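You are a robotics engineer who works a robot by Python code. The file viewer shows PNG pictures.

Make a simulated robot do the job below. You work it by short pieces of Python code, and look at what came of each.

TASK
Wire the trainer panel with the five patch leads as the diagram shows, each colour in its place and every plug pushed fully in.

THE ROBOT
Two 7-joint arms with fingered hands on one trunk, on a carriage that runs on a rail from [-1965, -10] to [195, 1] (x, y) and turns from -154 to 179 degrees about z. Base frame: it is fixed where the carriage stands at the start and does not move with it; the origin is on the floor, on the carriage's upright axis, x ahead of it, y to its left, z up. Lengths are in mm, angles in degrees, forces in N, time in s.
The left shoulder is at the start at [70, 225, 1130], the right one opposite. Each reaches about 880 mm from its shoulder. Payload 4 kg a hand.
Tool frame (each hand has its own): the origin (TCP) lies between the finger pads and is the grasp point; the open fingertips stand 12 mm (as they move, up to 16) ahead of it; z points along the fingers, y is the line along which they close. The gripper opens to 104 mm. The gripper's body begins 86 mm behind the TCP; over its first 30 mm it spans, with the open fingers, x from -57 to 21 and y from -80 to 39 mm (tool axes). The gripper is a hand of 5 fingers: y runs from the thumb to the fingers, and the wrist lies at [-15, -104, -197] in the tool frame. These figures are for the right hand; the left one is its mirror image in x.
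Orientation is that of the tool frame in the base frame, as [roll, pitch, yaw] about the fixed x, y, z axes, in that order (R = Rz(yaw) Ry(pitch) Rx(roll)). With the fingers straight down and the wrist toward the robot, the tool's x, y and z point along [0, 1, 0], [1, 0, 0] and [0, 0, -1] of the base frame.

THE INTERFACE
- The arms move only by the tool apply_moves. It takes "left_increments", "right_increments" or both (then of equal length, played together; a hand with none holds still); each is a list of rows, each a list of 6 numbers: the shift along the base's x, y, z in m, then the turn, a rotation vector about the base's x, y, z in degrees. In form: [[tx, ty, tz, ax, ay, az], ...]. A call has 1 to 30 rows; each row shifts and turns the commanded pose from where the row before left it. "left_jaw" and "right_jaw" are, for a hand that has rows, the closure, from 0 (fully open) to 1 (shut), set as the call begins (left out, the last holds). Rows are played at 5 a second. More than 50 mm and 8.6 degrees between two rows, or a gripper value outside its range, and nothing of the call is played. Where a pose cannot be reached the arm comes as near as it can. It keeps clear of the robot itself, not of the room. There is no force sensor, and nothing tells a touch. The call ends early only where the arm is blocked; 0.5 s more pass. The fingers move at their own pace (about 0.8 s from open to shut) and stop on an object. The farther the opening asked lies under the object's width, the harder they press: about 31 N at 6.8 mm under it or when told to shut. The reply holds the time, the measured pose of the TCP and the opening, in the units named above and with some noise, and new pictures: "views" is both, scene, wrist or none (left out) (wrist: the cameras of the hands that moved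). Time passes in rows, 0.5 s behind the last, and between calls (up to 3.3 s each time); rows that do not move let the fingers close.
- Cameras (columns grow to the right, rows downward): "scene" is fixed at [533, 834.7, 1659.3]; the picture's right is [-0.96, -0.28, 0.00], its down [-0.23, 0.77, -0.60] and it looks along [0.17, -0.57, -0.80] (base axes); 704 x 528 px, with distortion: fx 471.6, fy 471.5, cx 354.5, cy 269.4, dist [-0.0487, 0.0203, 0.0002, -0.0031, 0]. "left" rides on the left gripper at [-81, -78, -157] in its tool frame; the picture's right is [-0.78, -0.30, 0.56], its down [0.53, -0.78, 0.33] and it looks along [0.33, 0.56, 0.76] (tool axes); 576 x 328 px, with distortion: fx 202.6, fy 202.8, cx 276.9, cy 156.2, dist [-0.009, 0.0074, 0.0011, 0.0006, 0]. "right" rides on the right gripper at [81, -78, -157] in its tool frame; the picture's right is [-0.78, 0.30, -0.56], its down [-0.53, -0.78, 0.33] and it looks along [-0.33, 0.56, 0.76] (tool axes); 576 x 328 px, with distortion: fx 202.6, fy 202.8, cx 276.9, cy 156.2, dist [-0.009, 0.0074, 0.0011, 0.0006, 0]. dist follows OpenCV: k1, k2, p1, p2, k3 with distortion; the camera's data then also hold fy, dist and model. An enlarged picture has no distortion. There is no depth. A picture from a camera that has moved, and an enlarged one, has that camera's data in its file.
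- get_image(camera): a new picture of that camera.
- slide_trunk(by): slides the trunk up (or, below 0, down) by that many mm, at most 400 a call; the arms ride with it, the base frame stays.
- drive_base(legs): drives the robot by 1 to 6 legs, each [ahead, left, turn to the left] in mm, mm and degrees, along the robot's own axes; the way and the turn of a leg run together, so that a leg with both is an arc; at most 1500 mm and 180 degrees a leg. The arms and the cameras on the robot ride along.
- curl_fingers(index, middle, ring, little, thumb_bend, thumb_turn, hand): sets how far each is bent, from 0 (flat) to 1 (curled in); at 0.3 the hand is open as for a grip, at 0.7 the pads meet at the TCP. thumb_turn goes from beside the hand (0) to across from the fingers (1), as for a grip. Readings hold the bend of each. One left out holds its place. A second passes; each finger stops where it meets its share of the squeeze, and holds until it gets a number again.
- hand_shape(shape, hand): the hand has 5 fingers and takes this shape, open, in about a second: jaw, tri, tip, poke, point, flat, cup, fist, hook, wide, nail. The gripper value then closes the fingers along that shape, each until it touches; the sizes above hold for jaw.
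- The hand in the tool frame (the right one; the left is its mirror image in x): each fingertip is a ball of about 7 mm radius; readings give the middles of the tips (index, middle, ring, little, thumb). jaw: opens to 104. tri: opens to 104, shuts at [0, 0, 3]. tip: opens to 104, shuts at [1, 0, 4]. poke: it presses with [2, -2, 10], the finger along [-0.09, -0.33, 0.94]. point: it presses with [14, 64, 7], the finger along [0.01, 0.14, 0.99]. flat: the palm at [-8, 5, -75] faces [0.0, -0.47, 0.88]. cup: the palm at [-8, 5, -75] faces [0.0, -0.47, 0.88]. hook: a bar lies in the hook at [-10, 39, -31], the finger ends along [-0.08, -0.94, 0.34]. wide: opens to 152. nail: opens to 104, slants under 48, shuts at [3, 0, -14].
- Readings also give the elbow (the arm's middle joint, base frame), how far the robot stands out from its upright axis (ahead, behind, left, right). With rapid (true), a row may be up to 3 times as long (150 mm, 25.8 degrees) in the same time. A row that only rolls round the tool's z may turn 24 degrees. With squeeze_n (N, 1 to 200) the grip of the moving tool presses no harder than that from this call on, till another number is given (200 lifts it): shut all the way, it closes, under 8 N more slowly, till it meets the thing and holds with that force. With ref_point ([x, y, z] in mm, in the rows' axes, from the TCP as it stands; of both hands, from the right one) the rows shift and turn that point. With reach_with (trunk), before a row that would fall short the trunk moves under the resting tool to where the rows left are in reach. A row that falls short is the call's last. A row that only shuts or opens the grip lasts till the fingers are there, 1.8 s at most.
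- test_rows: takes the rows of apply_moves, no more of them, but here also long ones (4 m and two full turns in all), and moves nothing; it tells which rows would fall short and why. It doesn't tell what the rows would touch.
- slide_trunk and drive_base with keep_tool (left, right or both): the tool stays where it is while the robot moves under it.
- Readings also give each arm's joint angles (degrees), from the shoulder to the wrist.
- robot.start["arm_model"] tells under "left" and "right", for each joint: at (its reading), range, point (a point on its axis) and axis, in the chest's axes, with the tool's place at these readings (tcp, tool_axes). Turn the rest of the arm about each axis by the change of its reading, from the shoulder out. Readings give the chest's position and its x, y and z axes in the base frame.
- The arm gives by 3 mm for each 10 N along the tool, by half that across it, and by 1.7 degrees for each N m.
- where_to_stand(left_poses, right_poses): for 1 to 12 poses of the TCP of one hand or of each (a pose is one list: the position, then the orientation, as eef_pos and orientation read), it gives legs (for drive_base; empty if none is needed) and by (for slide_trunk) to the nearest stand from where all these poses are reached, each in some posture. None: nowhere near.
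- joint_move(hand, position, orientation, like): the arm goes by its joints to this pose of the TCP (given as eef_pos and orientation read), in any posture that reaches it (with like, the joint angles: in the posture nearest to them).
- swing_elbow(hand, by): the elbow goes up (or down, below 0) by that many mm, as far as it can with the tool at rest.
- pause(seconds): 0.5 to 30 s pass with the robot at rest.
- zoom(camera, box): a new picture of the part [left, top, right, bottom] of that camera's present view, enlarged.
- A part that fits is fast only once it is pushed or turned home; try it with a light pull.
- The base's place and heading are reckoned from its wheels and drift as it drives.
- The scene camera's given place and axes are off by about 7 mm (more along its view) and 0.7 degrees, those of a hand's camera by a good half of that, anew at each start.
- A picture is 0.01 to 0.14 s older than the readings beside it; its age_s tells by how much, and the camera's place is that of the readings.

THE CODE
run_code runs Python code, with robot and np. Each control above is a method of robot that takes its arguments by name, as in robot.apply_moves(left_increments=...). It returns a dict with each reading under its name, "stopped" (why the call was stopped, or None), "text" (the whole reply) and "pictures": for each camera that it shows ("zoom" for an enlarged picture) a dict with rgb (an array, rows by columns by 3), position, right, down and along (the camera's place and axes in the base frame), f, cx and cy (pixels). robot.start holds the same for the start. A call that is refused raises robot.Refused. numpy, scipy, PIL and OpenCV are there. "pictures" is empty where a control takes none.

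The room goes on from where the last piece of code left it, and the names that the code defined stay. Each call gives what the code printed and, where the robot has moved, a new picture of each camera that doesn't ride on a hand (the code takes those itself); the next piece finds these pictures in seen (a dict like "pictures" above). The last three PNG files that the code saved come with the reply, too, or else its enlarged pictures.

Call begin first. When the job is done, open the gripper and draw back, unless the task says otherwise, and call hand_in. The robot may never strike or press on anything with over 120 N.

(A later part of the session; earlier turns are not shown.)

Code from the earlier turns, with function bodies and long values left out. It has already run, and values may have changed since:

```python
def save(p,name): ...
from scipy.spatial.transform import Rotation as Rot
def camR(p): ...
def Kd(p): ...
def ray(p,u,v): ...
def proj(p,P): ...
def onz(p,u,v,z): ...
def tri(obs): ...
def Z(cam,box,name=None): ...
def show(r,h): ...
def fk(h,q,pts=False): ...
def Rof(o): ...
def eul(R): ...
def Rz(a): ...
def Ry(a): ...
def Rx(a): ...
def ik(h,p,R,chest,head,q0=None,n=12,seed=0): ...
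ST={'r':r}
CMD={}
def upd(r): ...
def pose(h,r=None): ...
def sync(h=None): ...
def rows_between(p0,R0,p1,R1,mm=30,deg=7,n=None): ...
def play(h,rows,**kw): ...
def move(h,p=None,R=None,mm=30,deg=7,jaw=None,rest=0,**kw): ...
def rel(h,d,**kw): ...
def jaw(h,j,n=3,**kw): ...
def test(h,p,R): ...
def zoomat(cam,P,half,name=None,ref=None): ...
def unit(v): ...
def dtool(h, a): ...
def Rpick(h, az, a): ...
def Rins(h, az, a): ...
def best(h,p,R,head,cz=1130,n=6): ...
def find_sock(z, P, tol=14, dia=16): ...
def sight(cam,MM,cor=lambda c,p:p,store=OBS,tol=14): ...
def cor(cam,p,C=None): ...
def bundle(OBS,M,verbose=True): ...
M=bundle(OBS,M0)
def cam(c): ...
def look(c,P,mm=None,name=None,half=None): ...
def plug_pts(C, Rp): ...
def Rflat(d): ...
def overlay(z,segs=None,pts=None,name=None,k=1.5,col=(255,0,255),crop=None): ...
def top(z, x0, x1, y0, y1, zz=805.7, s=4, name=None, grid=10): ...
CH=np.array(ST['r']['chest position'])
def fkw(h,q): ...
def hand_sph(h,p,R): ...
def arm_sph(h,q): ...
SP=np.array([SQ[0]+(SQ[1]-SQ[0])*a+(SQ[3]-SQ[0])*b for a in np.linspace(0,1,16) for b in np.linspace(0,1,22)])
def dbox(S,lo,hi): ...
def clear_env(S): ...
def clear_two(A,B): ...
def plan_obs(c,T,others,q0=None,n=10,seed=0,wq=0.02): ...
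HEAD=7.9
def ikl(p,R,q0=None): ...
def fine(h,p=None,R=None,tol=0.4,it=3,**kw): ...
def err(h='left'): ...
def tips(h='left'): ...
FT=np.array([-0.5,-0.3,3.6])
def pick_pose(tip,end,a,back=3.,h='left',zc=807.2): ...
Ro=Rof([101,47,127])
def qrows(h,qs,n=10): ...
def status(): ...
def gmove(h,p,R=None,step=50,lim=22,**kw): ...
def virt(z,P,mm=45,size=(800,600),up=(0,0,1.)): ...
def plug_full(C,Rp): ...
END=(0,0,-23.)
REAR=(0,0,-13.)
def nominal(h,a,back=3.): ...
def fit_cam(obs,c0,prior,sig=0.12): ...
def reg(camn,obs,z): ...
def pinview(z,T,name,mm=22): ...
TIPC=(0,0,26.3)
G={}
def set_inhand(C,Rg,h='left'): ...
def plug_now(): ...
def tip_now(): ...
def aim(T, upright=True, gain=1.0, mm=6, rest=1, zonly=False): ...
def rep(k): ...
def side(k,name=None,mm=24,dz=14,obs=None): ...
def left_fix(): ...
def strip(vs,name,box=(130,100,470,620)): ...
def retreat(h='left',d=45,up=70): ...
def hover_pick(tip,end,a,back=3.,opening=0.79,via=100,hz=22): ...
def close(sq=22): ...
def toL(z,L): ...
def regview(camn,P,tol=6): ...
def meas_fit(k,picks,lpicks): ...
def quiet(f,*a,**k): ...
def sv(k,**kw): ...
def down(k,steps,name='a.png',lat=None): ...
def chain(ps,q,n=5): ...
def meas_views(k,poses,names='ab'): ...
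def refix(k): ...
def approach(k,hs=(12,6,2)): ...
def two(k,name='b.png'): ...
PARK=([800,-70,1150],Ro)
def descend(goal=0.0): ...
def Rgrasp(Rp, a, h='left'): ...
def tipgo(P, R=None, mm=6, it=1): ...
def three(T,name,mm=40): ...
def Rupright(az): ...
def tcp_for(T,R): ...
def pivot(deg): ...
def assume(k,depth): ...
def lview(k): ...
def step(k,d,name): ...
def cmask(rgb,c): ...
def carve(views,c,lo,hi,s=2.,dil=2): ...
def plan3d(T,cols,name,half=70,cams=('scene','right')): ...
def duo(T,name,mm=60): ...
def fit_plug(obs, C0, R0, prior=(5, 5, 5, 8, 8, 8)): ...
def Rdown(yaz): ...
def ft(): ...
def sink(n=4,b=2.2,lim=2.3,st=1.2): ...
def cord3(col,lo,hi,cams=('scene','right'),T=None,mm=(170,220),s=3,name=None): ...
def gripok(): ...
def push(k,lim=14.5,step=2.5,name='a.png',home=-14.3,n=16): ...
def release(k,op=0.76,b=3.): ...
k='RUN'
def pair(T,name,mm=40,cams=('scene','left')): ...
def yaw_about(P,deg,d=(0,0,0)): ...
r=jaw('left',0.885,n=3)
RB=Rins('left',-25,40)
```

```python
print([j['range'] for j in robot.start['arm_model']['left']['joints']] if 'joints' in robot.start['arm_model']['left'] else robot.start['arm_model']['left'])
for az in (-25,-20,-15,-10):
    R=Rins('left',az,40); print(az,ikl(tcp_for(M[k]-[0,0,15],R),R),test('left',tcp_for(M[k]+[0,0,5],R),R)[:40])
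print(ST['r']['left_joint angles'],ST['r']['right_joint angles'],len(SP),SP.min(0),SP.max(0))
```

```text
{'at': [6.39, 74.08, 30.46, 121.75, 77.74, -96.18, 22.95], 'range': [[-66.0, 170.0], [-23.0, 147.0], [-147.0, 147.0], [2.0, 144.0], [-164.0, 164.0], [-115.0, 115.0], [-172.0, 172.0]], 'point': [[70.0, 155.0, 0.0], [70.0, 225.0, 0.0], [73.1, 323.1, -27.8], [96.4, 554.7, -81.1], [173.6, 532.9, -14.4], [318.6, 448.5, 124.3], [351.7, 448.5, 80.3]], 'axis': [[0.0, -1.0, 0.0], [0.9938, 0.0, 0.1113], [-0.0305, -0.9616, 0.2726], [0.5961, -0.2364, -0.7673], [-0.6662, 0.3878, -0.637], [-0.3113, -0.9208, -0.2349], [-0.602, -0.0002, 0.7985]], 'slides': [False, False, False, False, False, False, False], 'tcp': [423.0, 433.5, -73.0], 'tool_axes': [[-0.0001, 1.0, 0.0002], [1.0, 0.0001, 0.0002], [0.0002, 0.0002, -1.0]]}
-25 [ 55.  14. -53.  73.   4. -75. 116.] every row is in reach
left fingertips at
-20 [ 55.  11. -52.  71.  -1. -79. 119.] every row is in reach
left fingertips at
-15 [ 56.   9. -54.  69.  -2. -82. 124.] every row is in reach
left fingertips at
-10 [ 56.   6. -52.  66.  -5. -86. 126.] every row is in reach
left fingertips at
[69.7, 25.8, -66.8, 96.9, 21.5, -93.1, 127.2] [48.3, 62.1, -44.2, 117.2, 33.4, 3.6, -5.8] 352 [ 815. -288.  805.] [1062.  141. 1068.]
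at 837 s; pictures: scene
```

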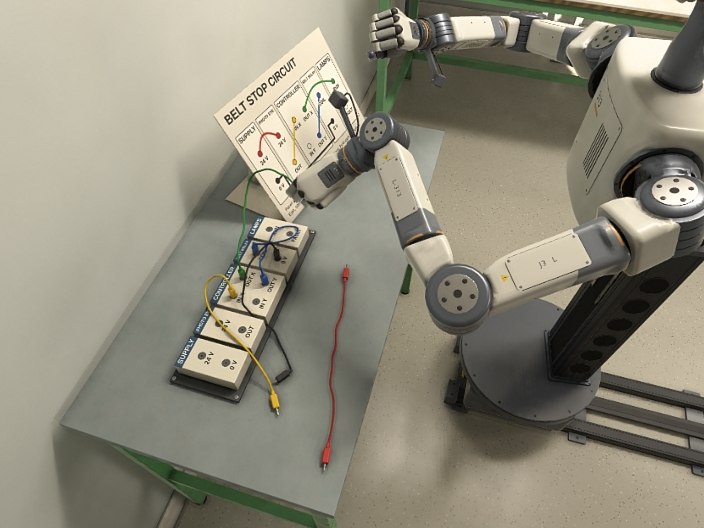

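```python
RB=Rins('left',-18,40)
qs=[ikl(tcp_for(M[k]+[0,0,h],RB),RB) for h in (-15,45)]; A=np.vstack([arm_sph('left',q) for q in qs])
pr,Rr=pose('right'); c0=cor('right',cam('right')); cpos=Rr.T@(c0['position']-pr); cR=Rr.T@camR(c0); qr0=np.array(ST['r']['right_joint angles'])
def see(p,R,T):
    Q=(np.array(T)-(p+R@cpos))@(R@cR); return Q[0]/Q[2]*202.6+276.9,Q[1]/Q[2]*202.8+156.2,Q[2]
def search(T,A,lo,hi,n=6000,top_=8,seed=0,extra=()):
    rs=np.random.RandomState(seed); out=[]
    for i in range(n):
        cp=rs.uniform(lo,hi); rv=rs.normal(0,[18,15,20]); R=Rot.from_rotvec(np.radians(rv)).as_matrix()@Ro; p=cp-R@cpos
        ok=True
        for P in [T,T+[0,0,70],*extra]:
            u,v,dd=see(p,R,P); ok&=(55<u<520 and 35<v<293 and dd>0)
        if not ok: continue
        S=hand_sph('right',p,R); c=min(clear_env(S).min(),clear_two(A,S).min())
        if c>45: out.append((np.linalg.norm(cp-T)-min(c,75)*1.2+np.linalg.norm(rv)*0.5,p,R,cp,rv))
    out.sort(key=lambda o:o[0]); res=[]
    for o in out[:60]:
        s=ik('right',o[1],o[2],CH,HEAD,q0=qr0)
        if not s or s[0][0]<8: continue
        B=arm_sph('right',s[0][1]); ce,ct=clear_env(B).min(),clear_two(A,B).min()
        if min(ce,ct)>45:
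            res.append(o[1:3]); print(len(res)-1,'cam',o[3].round(),'rv',o[4].round(),'p',o[1].round(),'env',ce.round(),'LR',ct.round(),'d',np.linalg.norm(o[3]-T).round(),s[0][1])
        if len(res)>=top_: break
    return res
cand=search(M[k],A,[600,-120,880],[780,150,960],extra=[M['FAULT'],M['COIL']])
```

```text
0 cam [737. -17. 895.] rv [ 5.  8. -6.] p [905.  34. 975.] env 51.0 LR 58.0 d 297.0 [ 41.  30. -46.  88.  36.   7. -28.]
1 cam [755. -48. 882.] rv [ 3. -1. 11.] p [885.  49. 987.] env 62.0 LR 52.0 d 308.0 [ 47.  32. -52.  79.   2.  31.   7.]
2 cam [737. -13. 890.] rv [24. 14. 14.] p [891.  61. 979.] env 45.0 LR 54.0 d 294.0 [ 45.  27. -53.  73.  22.  36.   9.]
3 cam [705.  -3. 895.] rv [19. 13. -3.] p [877.  35. 973.] env 54.0 LR 55.0 d 310.0 [ 35.  29. -44.  91.  48.  16. -31.]
4 cam [706. -30. 900.] rv [15. 12. -1.] p [874.  20. 979.] env 66.0 LR 71.0 d 328.0 [ 36.  33. -44.  92.  35.  15. -17.]
5 cam [762. -62. 882.] rv [ -3. -12.   7.] p [ 876.   35. 1003.] env 64.0 LR 51.0 d 315.0 [ 45.  34. -49.  84.  -4.  30.  -0.]
6 cam [732. -32. 893.] rv [ -4.   5. -14.] p [904.  11. 971.] env 48.0 LR 69.0 d 311.0 [ 38.  31. -43.  94. -22.  -5.  20.]
7 cam [729. -58. 918.] rv [-5.  4. -3.] p [887.  20. 996.] env 75.0 LR 63.0 d 337.0 [ 47.  39. -53.  94.   0.   5.   9.]
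at 837 s; pictures: none, as the robot has not moved
```

```python
quiet(gmove,'left',tcp_for(M[k]+[8,0,80],RB),RB,mm=12,deg=4)
quiet(gmove,'left',tcp_for(M[k]+[3,0,30],RB)-err()[0],RB,mm=10,deg=4,rest=1); print(status(),ST['r']['left_width'],ft())
VD=cand[4]
quiet(gmove,'right',[830,-60,1050],Rot.from_rotvec(np.radians([8,6,0])).as_matrix()@Ro,mm=20,step=35); print(status())
quiet(gmove,'right',*VD,mm=15,step=25,rest=1); print(status())
meas_views(k,[(None,None)]); C,Rg=plug_now(); G['zs']=virt(look('scene',C),C+[0,0,10],25,size=(600,600)); save(G['zs'],'b.png')
```

```text
{'L': np.float64(138.0), 'R': np.float64(207.0), 'LR': np.float64(167.0)} 9.1 [-1.1 11.   4.2  1.  -8.5  2.8]
{'L': np.float64(142.0), 'R': np.float64(136.0), 'LR': np.float64(133.0)}
{'L': np.float64(142.0), 'R': np.float64(63.0), 'LR': np.float64(73.0)}
right 3 reg [ 0.77  1.05 -0.52 -0.1   0.07 -0.14] 0.04
left 4 reg [1.58 0.36 0.28 0.11 0.05 0.03] 0.06
at 849 s; pictures: scene, a.png, c.png, b.png
```

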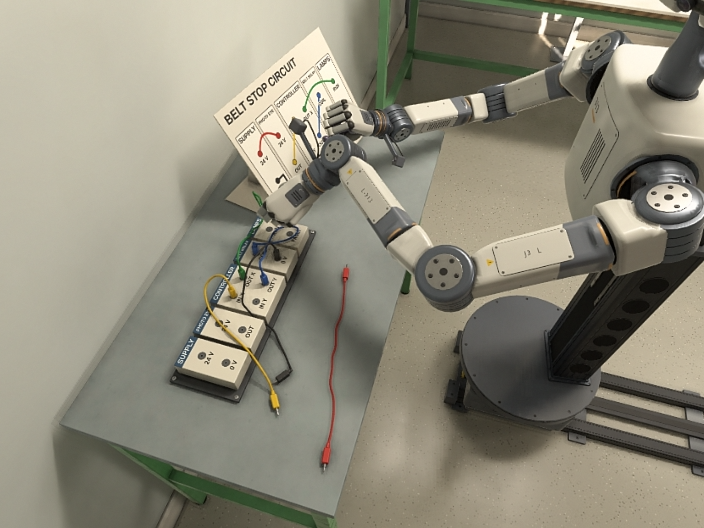

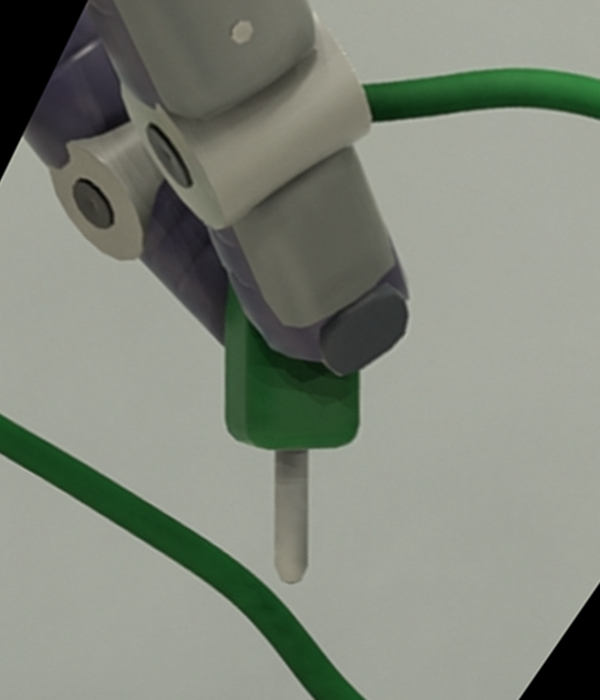

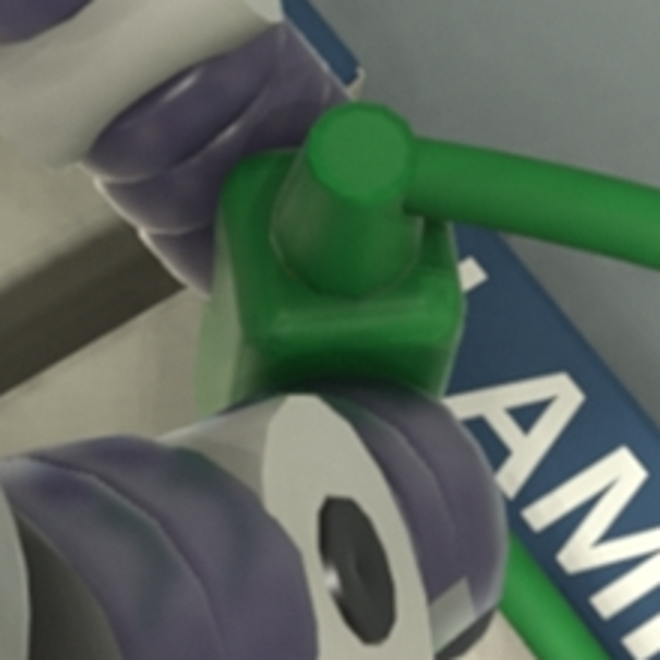

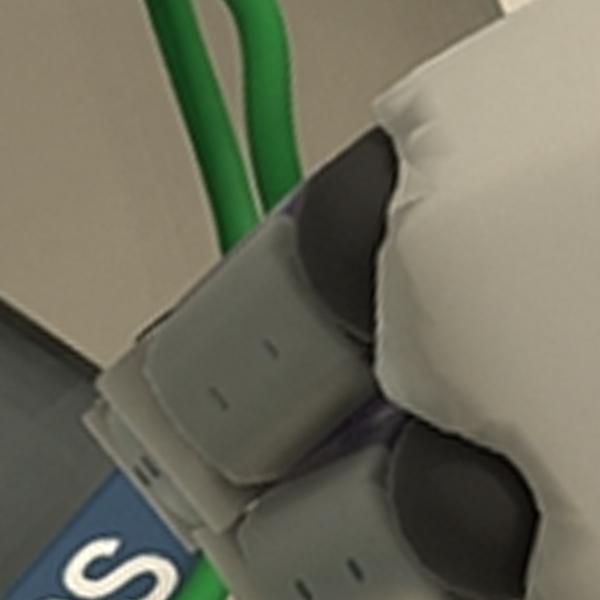

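```python
meas_fit(k,[[(291,567,TIPC),(292,460,None)]],[(360,150,END),(346,228,REAR)])
d=G['R'][:,2]; print('a',np.degrees(np.arctan2(d[0],d[2])),d,'offset of grip from axis', G['R'].T@(np.array(ST['r']['left_fingertips'])[[0,4]].mean(0)-G['C']))
z,G['oR']=regview('right',M[k]+[0,0,20],7); save(virt(z,M[k]+[0,0,25],65),'b.png'); look('left',M[k],mm=110,name='c.png')
```

```text
res [0.05 0.05 0.1  0.11]
tip [ 5.7   5.13 29.36] tilt [4.19 4.41] cmd err [-4.49  1.52  4.13] w 6.8
a 37.252639847663616 [0.6  0.1  0.79] offset of grip from axis [ 3.56 -2.66 -3.64]
right 3 reg [ 0.78  1.05 -0.54 -0.1   0.07 -0.14] 0.04
at 849 s; pictures: a.png, b.png, c.png
```

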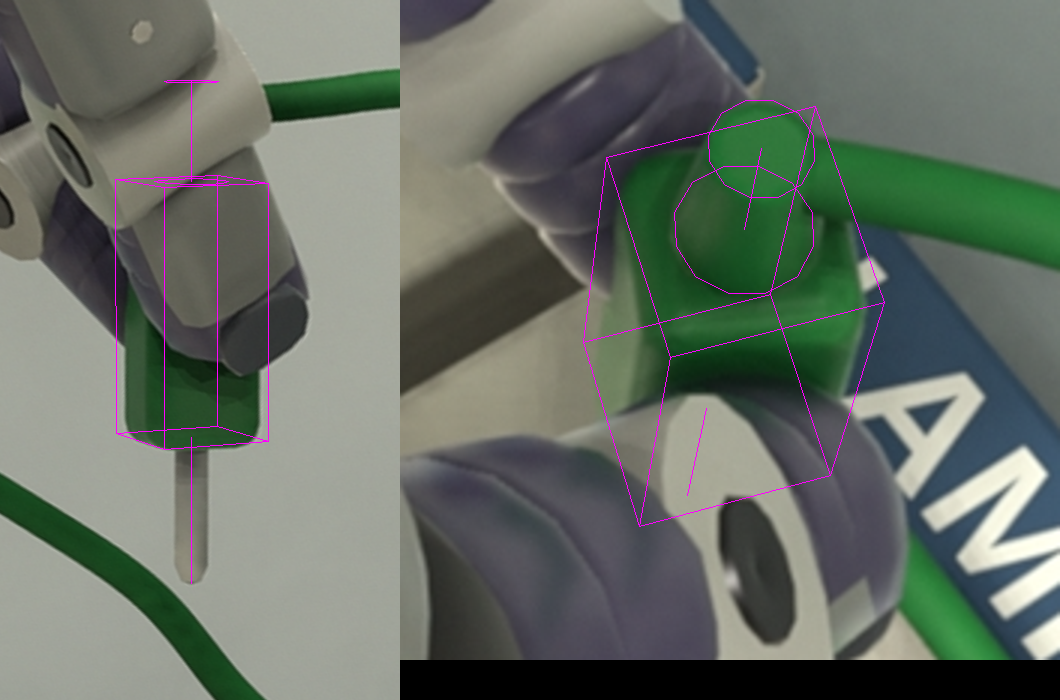

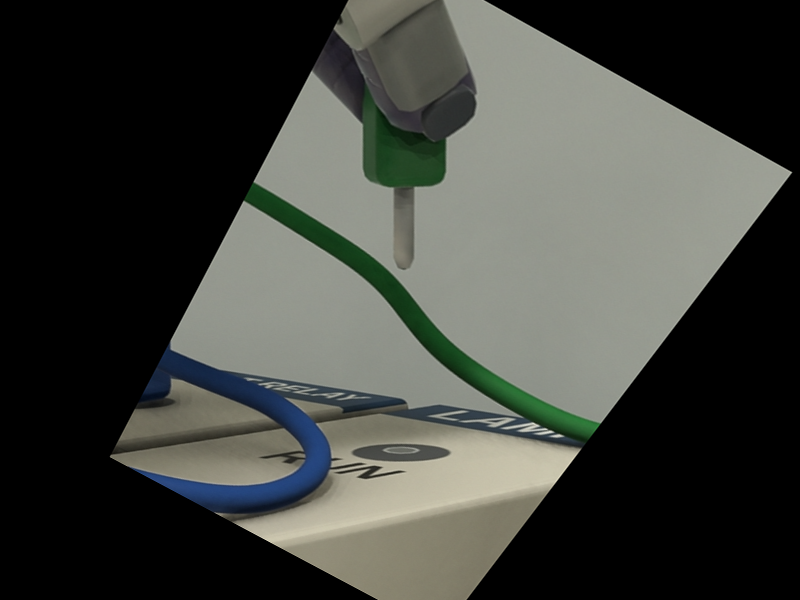

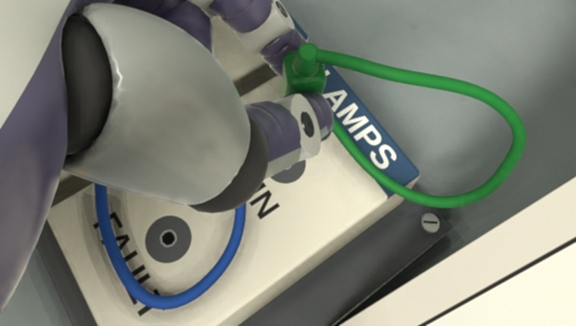

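```python
vs=[z,look('left',M[k],mm=110)]; P=carve(vs,'green',[925,150,843],[990,250,880],s=1.5,dil=0); done=[]
for p in P:
    if all(np.linalg.norm(p-q)>9 for q in done): done.append(p)
print([tuple(int(x) for x in p-M[k]) for p in done])
approach(k,hs=(16,8,3)); print(status(),ft()); P=np.array(ST['r']['left_fingertips'])@pose('left')[1].T+pose('left')[0]; print(P-M[k]); look('scene',M[k]+[-20,30,20],mm=80,name='a.png')
```

```text
[(8, 14, 27), (11, 23, 30), (14, 14, 20), (17, 23, 23), (19, -12, 8), (19, -3, 9), (22, -21, 5), (22, 14, 12), (25, 21, 17), (25, 29, 23), (29, 18, 9), (31, 29, 15), (37, 23, 6), (44, 17, 3), (53, 18, 0)]
3 tip [ 0.7   0.36 14.98] tilt [0.1  0.06] cmd err [-4.46  0.05  2.47] w 6.8
3 tip [-0.1  -0.79  8.55] tilt [ 0.16 -0.01] cmd err [-3.75  0.21  3.05] w 6.8
3 tip [-0.84 -0.01  2.91] tilt [0.05 0.03] cmd err [-3.95  0.72  3.2 ] w 6.8
{'L': np.float64(127.0), 'R': np.float64(63.0), 'LR': np.float64(77.0)} [-1.5  9.   4.2  1.5 -9.9  1.8]
[[  0.42   6.57  33.21]
 [-45.52  14.11  77.69]
 [-62.7   17.47  73.29]
 [-75.66  18.2   69.8 ]
 [ -8.96 -10.17  35.13]]
at 852 s; pictures: scene, b.png, a.png
```

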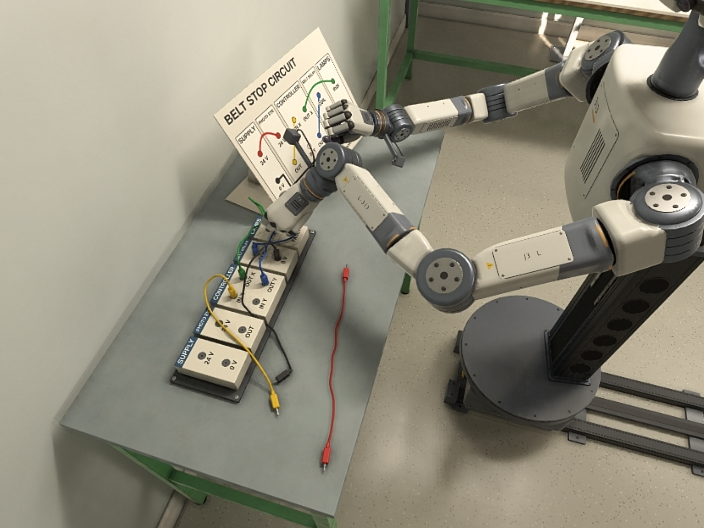

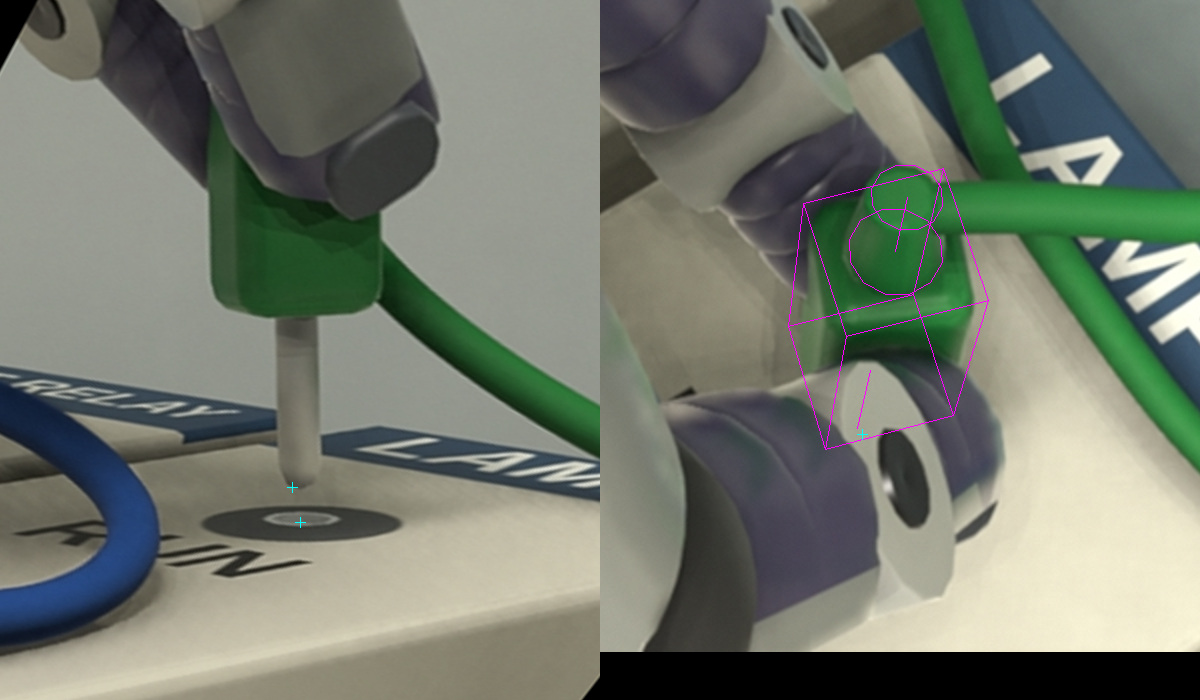

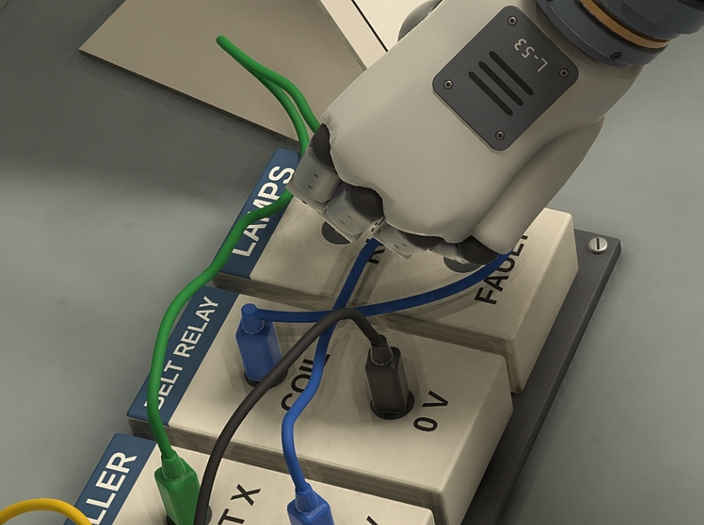

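```python
vs=[]
for d in ([0.7,0.6,-2],[0,0,-1.5],[0,0,-1.5],[0,0,-1.5]):
    quiet(rel,'left',d,mm=1,rest=1); rep(k); vs.append(sv(k))
strip(vs,'a.png'); save(virt(look('scene',M[k]),M[k],20,size=(500,500)),'b.png'); print(ft())
```

```text
tip [-0.04  0.49  1.01] tilt [0.05 0.03] cmd err [-3.85  0.62  3.3 ] w 6.8
tip [-1.14  1.29  0.11] tilt [0.05 0.03] cmd err [-4.95  1.42  3.9 ] w 6.8
tip [-0.44  0.69  0.41] tilt [0.05 0.03] cmd err [-4.25  0.82  5.7 ] w 7.0
tip [-1.04  0.29 -2.49] tilt [0.05 0.03] cmd err [-4.85  0.42  4.3 ] w 7.3
[-2.1  9.4  4.4  1.5 -9.9  1.8]
at 855 s; pictures: scene, a.png, b.png
```

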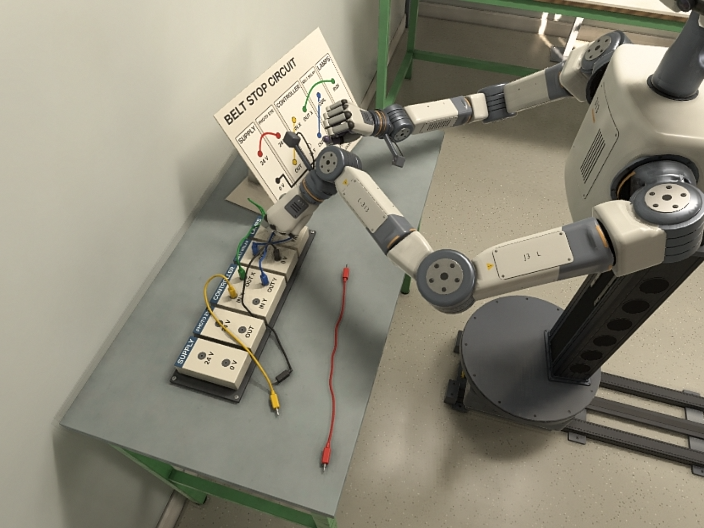

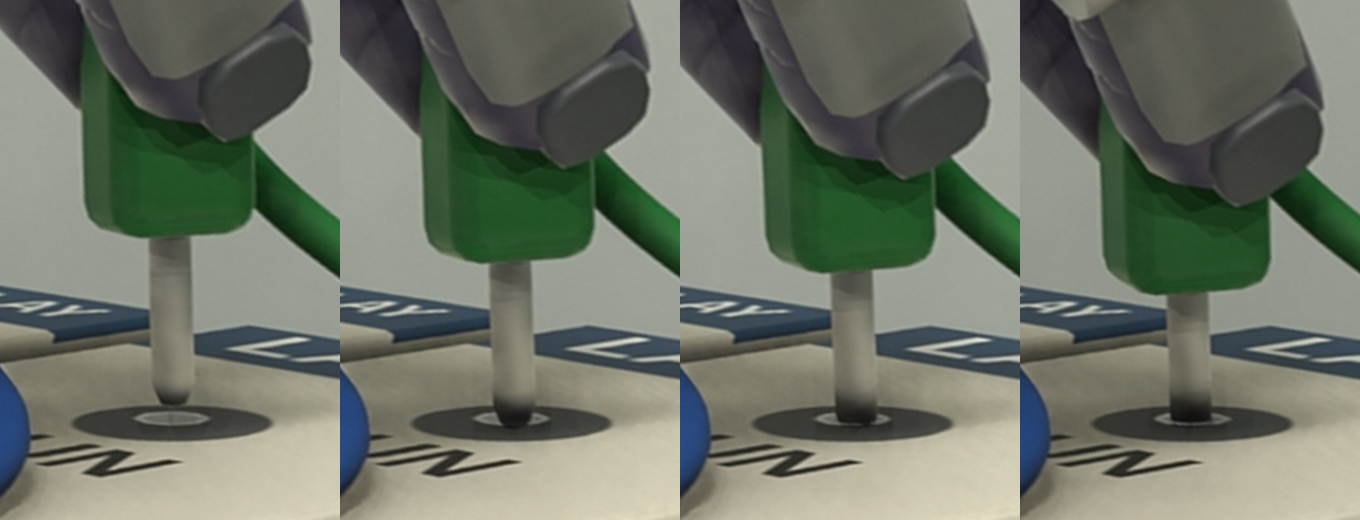

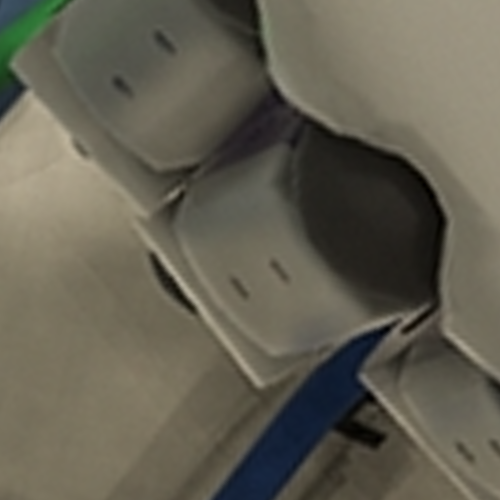

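```python
quiet(rel,'left',[0.7,0.7,-1.3],mm=1,rest=1); assume(k,4.8)
jaw('left',1.0,n=3,squeeze_n=20); print(ST['r']['left_width'],ft(),gripok())
if gripok(): push(k,lim=15,home=-15,n=3,step=2.3)
lview(k); two(k)
```

```text
7.7 [-0.9  8.9  2.7  1.5 -9.9  1.8] True
tip [-0.28  1.   -7.  ] tilt [0.04 0.16] cmd err [-3.75  0.22  4.4 ] w 6.5
tip [-1.    0.95 -8.38] tilt [0.33 0.09] cmd err [-4.65  0.22  5.3 ] w 5.7
tip [ -0.97   0.92 -10.08] tilt [0.21 0.03] cmd err [-4.55  0.22  5.9 ] w 5.7
[-1.   9.2  4.   0.9 -7.9  2.4]
at 860 s; pictures: scene, a.png, b.png
```

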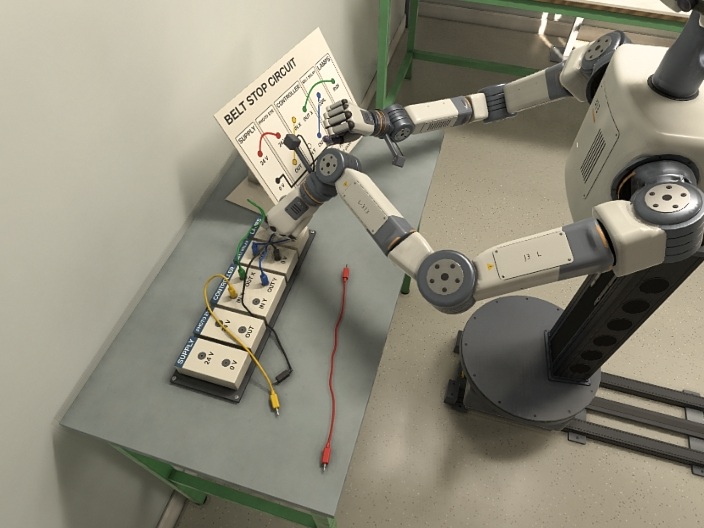

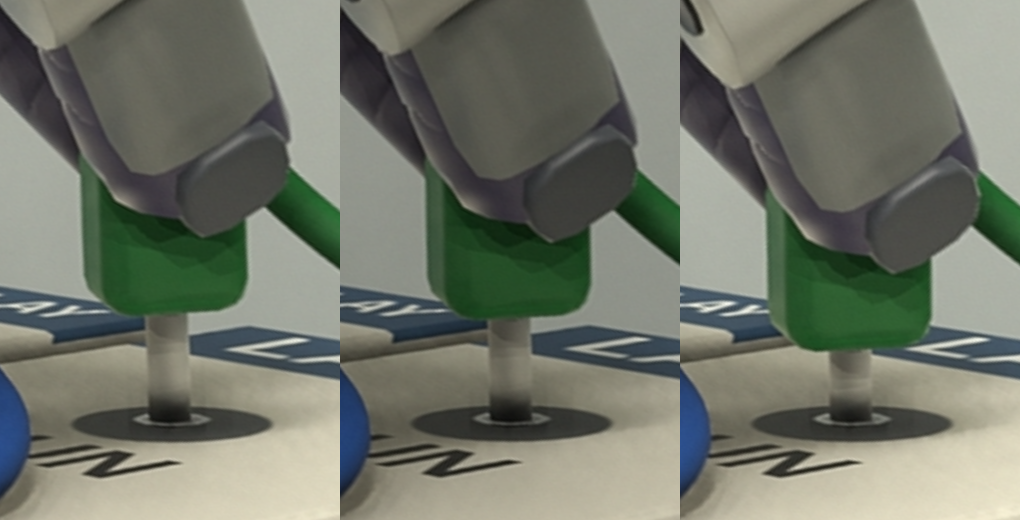

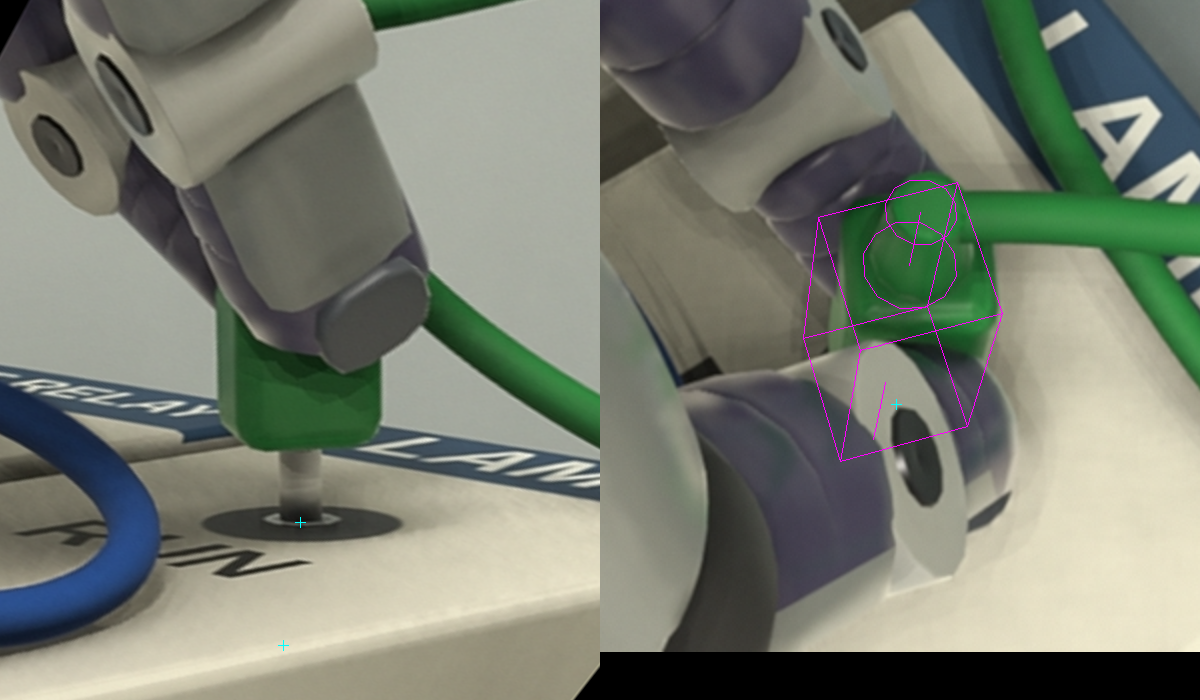

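```python
def gripok():
    f=ft(); return abs(f[0]-f[3])<6.5 and f[1]-f[4]>15
assume(k,8.4); push(k,lim=16,home=-14.3,n=7,step=2.2); lview(k); two(k)
```

```text
tip [ 0.08  1.18 -9.79] tilt [0.13 0.13] cmd err [-4.55  1.32  6.7 ] w 6.3
tip [  0.84   2.11 -10.08] tilt [0.25 0.19] cmd err [-3.85  2.22  8.6 ] w 6.4
tip [  0.68   1.41 -11.27] tilt [0.31 0.01] cmd err [-4.05  1.62  9.6 ] w 6.3
tip [  0.78   1.51 -11.17] tilt [0.31 0.01] cmd err [-3.95  1.72 11.9 ] w 6.3
tip [ -0.97   0.67 -16.08] tilt [0.23 0.11] cmd err [-5.65  0.82  9.2 ] w 6.3
tip [  1.18   0.91 -16.17] tilt [0.31 0.01] cmd err [-3.55  1.12 11.3 ] w 6.3
bottomed
[-3.3  8.1  3.1 -1.4 -8.9  2.8]
at 864 s; pictures: scene, a.png, b.png
```

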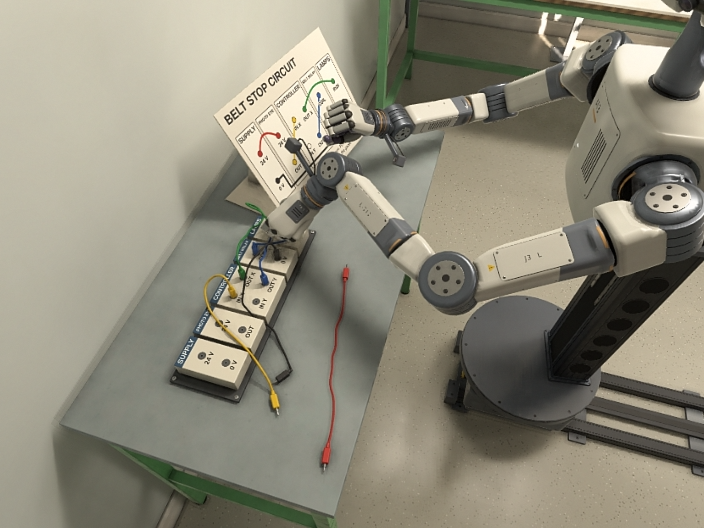

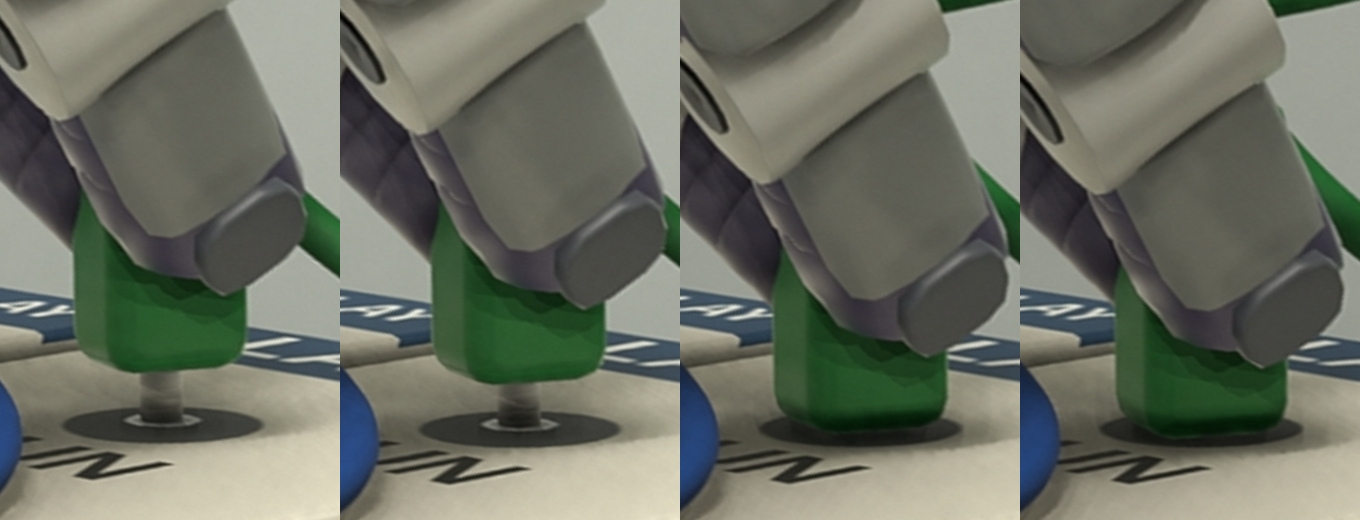

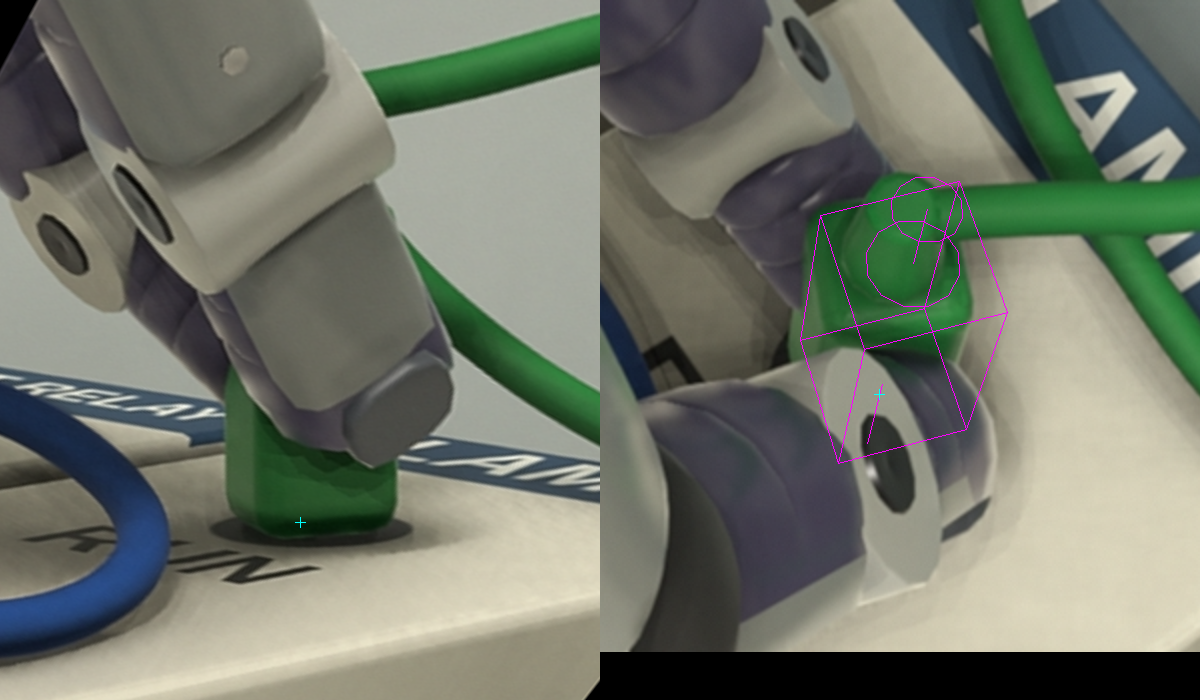

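```python
release(k,op=0.78); print(status())
quiet(gmove,'left',CMD['left'][0]+[-25,30,60],mm=15,rest=1); print(status())
quiet(gmove,'left',[790,380,1040],Rins('left',-40,30),mm=30); print(status())
quiet(gmove,'left',[640,600,1060],Rins('left',-70,0.01),mm=35,rest=1)
quiet(gmove,'right',[830,-60,1050],Rot.from_rotvec(np.radians([8,6,0])).as_matrix()@Ro,mm=20,step=35); quiet(gmove,'right',*PARK,mm=25)
look('scene',[900,330,840],mm=200,name='b.png'); z=look('left',[760,500,806],half=280); top(cor('left',cam('left')),600,1000,380,720,s=2.5,name='c.png',grid=20)
```

```text
tip [  0.79   0.64 -14.52] tilt [-0.19  0.05] cmd err [-3.65  0.82  4.7 ] w 6.3
tip [  0.39   0.03 -13.02] tilt [-0.19  0.05] cmd err [-4.05  0.22  3.2 ] w 5.5
{'L': np.float64(153.0), 'R': np.float64(64.0), 'LR': np.float64(97.0)}
{'L': np.float64(182.0), 'R': np.float64(64.0), 'LR': np.float64(152.0)}
{'L': np.float64(286.0), 'R': np.float64(63.0), 'LR': np.float64(332.0)}
at 889 s; pictures: scene, a.png, b.png, c.png
```

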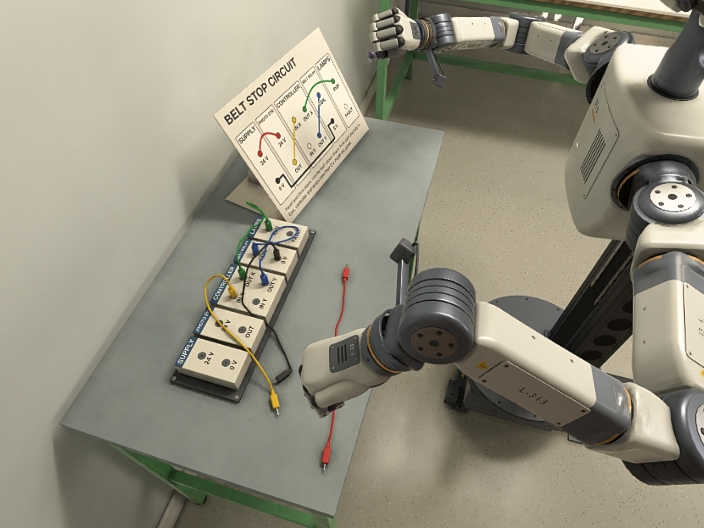

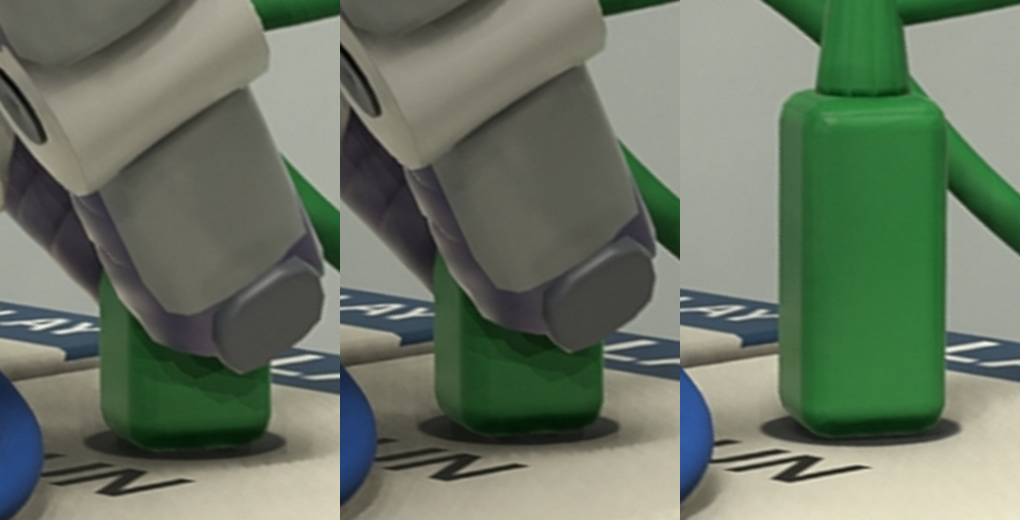

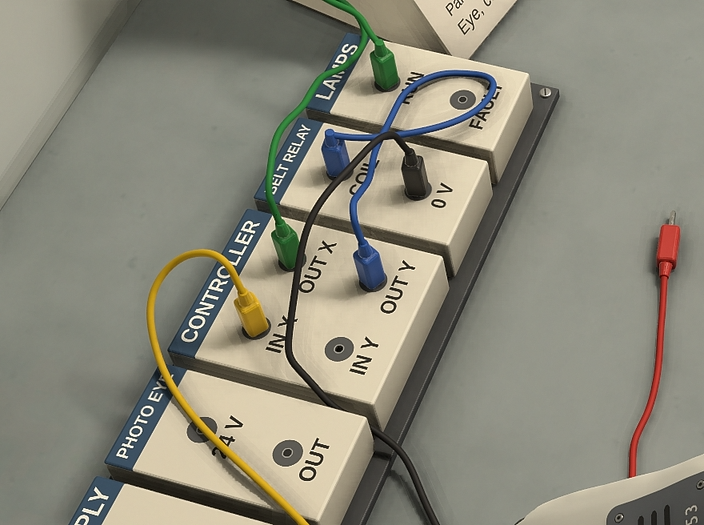

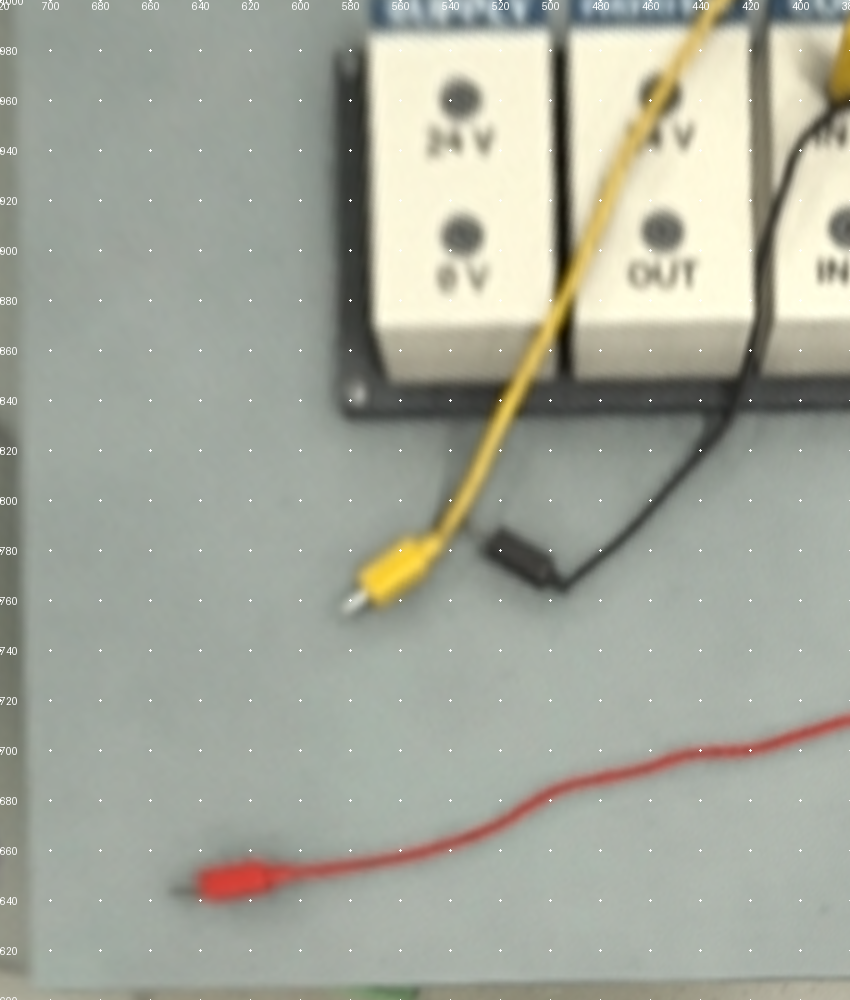

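```python
vs=cord3('yellow',[780,370,803],[1020,560,950],cams=('scene','left'),mm=(150,200),s=2); save(vs[0],'a.png'); save(vs[1],'b.png')
```

```text
[(804, 526, 831), (816, 518, 843), (830, 508, 837), (840, 502, 851), (854, 492, 845), (870, 486, 851), (880, 440, 945), (886, 480, 843), (892, 440, 929), (894, 428, 945), (900, 472, 853), (908, 416, 939), (914, 402, 871), (916, 400, 889), (916, 464, 849), (922, 394, 855), (922, 404, 929), (926, 388, 873), (930, 458, 839), (932, 390, 891), (934, 384, 843), (934, 394, 919), (940, 382, 861), (944, 386, 905), (944, 448, 845), (946, 382, 829), (954, 380, 891), (958, 438, 851), (970, 376, 879), (970, 424, 859), (976, 394, 883), (978, 410, 869), (982, 372, 865), (994, 370, 849)]
at 889 s; pictures: a.png, b.png
```

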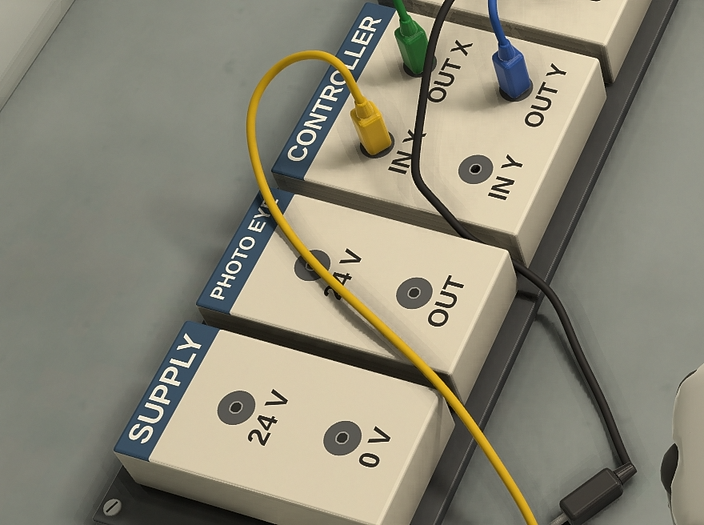

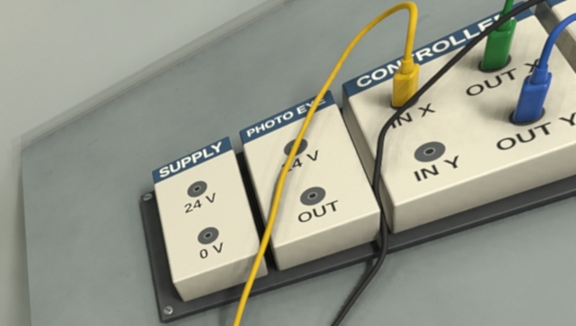

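```python
Rs=Rpick('left',-100,-75); jaw('left',0.95,n=1,squeeze_n=6)
P0=np.array([936,478,842.3+8.8])
print(test('left',P0+[0,0,40]-Rs@FT,Rs)[:60],ikl(P0-Rs@FT,Rs))
quiet(gmove,'left',[860,510,980],Rs,mm=30); quiet(gmove,'left',P0+[0,0,25]-Rs@FT,Rs,mm=20,rest=1); tipgo(P0+[0,0,6],mm=6); tipgo(P0+[0,0,1],mm=2); print(tips(),status(),err()[0])
pair(M['P24'],'a.png',mm=60)
```

```text
left hand would fall short: row 9, 10 (row 9: the arm is str None
Traceback (most recent call last):
  File "code188", line 4, in <module>
    quiet(gmove,'left',[860,510,980],Rs,mm=30); quiet(gmove,'left',P0+[0,0,25]-Rs@FT,Rs,mm=20,rest=1); tipgo(P0+[0,0,6],mm=6); tipgo(P0+[0,0,1],mm=2); print(tips(),status(),err()[0])
                                                ~~~~~^^^^^^^^^^^^^^^^^^^^^^^^^^^^^^^^^^^^^^^^^^^^^^^^
  File "code55", line 5, in quiet
    with contextlib.redirect_stdout(io.StringIO()): return f(*a,**k)
                                                           ~^^^^^^^^
  File "code32", line 8, in gmove
    if not t.startswith('every'): raise RuntimeError(t)
                                  ^^^^^^^^^^^^^^^^^^^^^
RuntimeError: left hand would fall short: row 4, 5, 6, 7, 8, 9, 10 (row 4: the arm is stretched; short by 9.0 mm and 0.0 degrees; no clear posture reaches the last pose from here; it does with the tool turned by [17.0, -24.0, 5.0] degrees about the base axes; with reach_with the robot looks for a place from which the rows are in reach)
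left fingertips at the last pose, as now bent (base frame): [[941.0, 476.0, 879.0], [932.0, 500.0, 926.0], [932.0, 518.0, 930.0], [934.0, 532.0, 933.0], [923.0, 480.0, 880.0]]
at 896 s; pictures: scene
```

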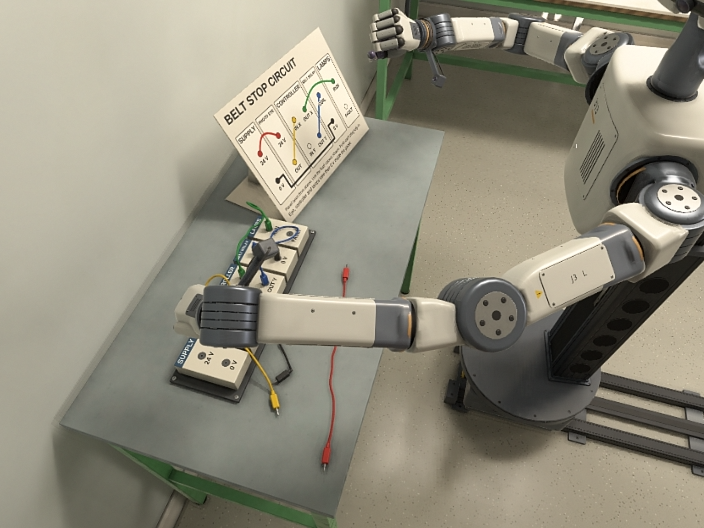

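```python
for az in (-90,-70,-50,-30):
    for a in (-50,-60):
        R=Rpick('left',az,a); print('sweep',az,a,ikl(P0-R@FT,R))
for kk in ('P24','S24','OUT','S0'):
    for az in (-25,-10,10):
        R=Rins('left',az,40); print(kk,az,ikl(M[kk]+[0,0,14]-R@FT,R),ikl(M[kk]+[0,0,100]-R@FT,R))
```

```text
sweep -90 -50 None
sweep -90 -60 None
sweep -70 -50 None
sweep -70 -60 [ 77.  23. -52.   8.  93. -49. -11.]
sweep -50 -50 [ 63.  38. -53.  45.  71. -37.  42.]
sweep -50 -60 [ 65.  35. -52.  44.  59. -45.  45.]
sweep -30 -50 [ 61.  39. -56.  58.  36. -44.  91.]
sweep -30 -60 [ 64.  34. -54.  53.  34. -54.  82.]
P24 -25 [ 56.  35. -47.  64.  23. -53.  97.] [ 60.  35. -40.  69.  25. -63.  90.]
P24 -10 [ 54.  28. -40.  63.   7. -66. 109.] [ 61.  30. -41.  68.  12. -74. 106.]
P24 10 [ 56.  17. -35.  54. -10. -78. 123.] [ 67.  23. -47.  59.   3. -87. 123.]
S24 -25 [ 61.  39. -52.  53.  35. -44.  89.] [ 63.  38. -39.  58.  32. -56.  81.]
S24 -10 [ 60.  35. -50.  55.  18. -56. 109.] [ 62.  33. -37.  60.  16. -66.  98.]
S24 10 [ 61.  23. -40.  46.  -2. -70. 122.] [ 63.  21. -27.  52.  -9. -79. 110.]
OUT -25 [ 52.  45. -50.  79.  25. -56. 105.] [ 54.  43. -40.  83.  27. -68.  96.]
OUT -10 [ 50.  38. -45.  79.  11. -71. 116.] [ 58.  40. -45.  83.  17. -79. 112.]
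OUT 10 [ 56.  31. -52.  72.   5. -87. 133.] [ 63.  32. -51.  76.   9. -94. 128.]
S0 -25 [ 52.  47. -46.  70.  32. -49.  94.] [ 55.  47. -37.  74.  34. -60.  86.]
S0 -10 [ 49.  40. -39.  71.  15. -63. 108.] [ 53.  39. -30.  76.  15. -73.  98.]
S0 10 [ 53.  32. -41.  66.   2. -79. 124.] [ 57.  32. -34.  70.   2. -87. 115.]
at 896 s; pictures: none, as the robot has not moved
```

```python
Rs=Rpick('left',-55,-52); P0=np.array([940,478,842.3+8.8])
quiet(gmove,'left',[880,500,960],Rs,mm=25); quiet(gmove,'left',P0+[0,0,25]-Rs@FT,Rs,mm=20,rest=1); tipgo(P0+[0,0,6],mm=6); tipgo(P0+[0,0,0.5],mm=2); print(tips(),status(),err()[0])
pair(M['P24'],'a.png',mm=60)
```

```text
mid [ 0.82 -0.7  -0.27] w 4.3
mid [-0.82  0.31 -0.96] w 4.3
[[947.33 483.67 849.9 ]
 [931.03 472.94 851.38]] {'L': np.float64(115.0), 'R': np.float64(212.0), 'LR': np.float64(459.0)} [-5.45  0.57  3.11]
at 904 s; pictures: scene, a.png
```

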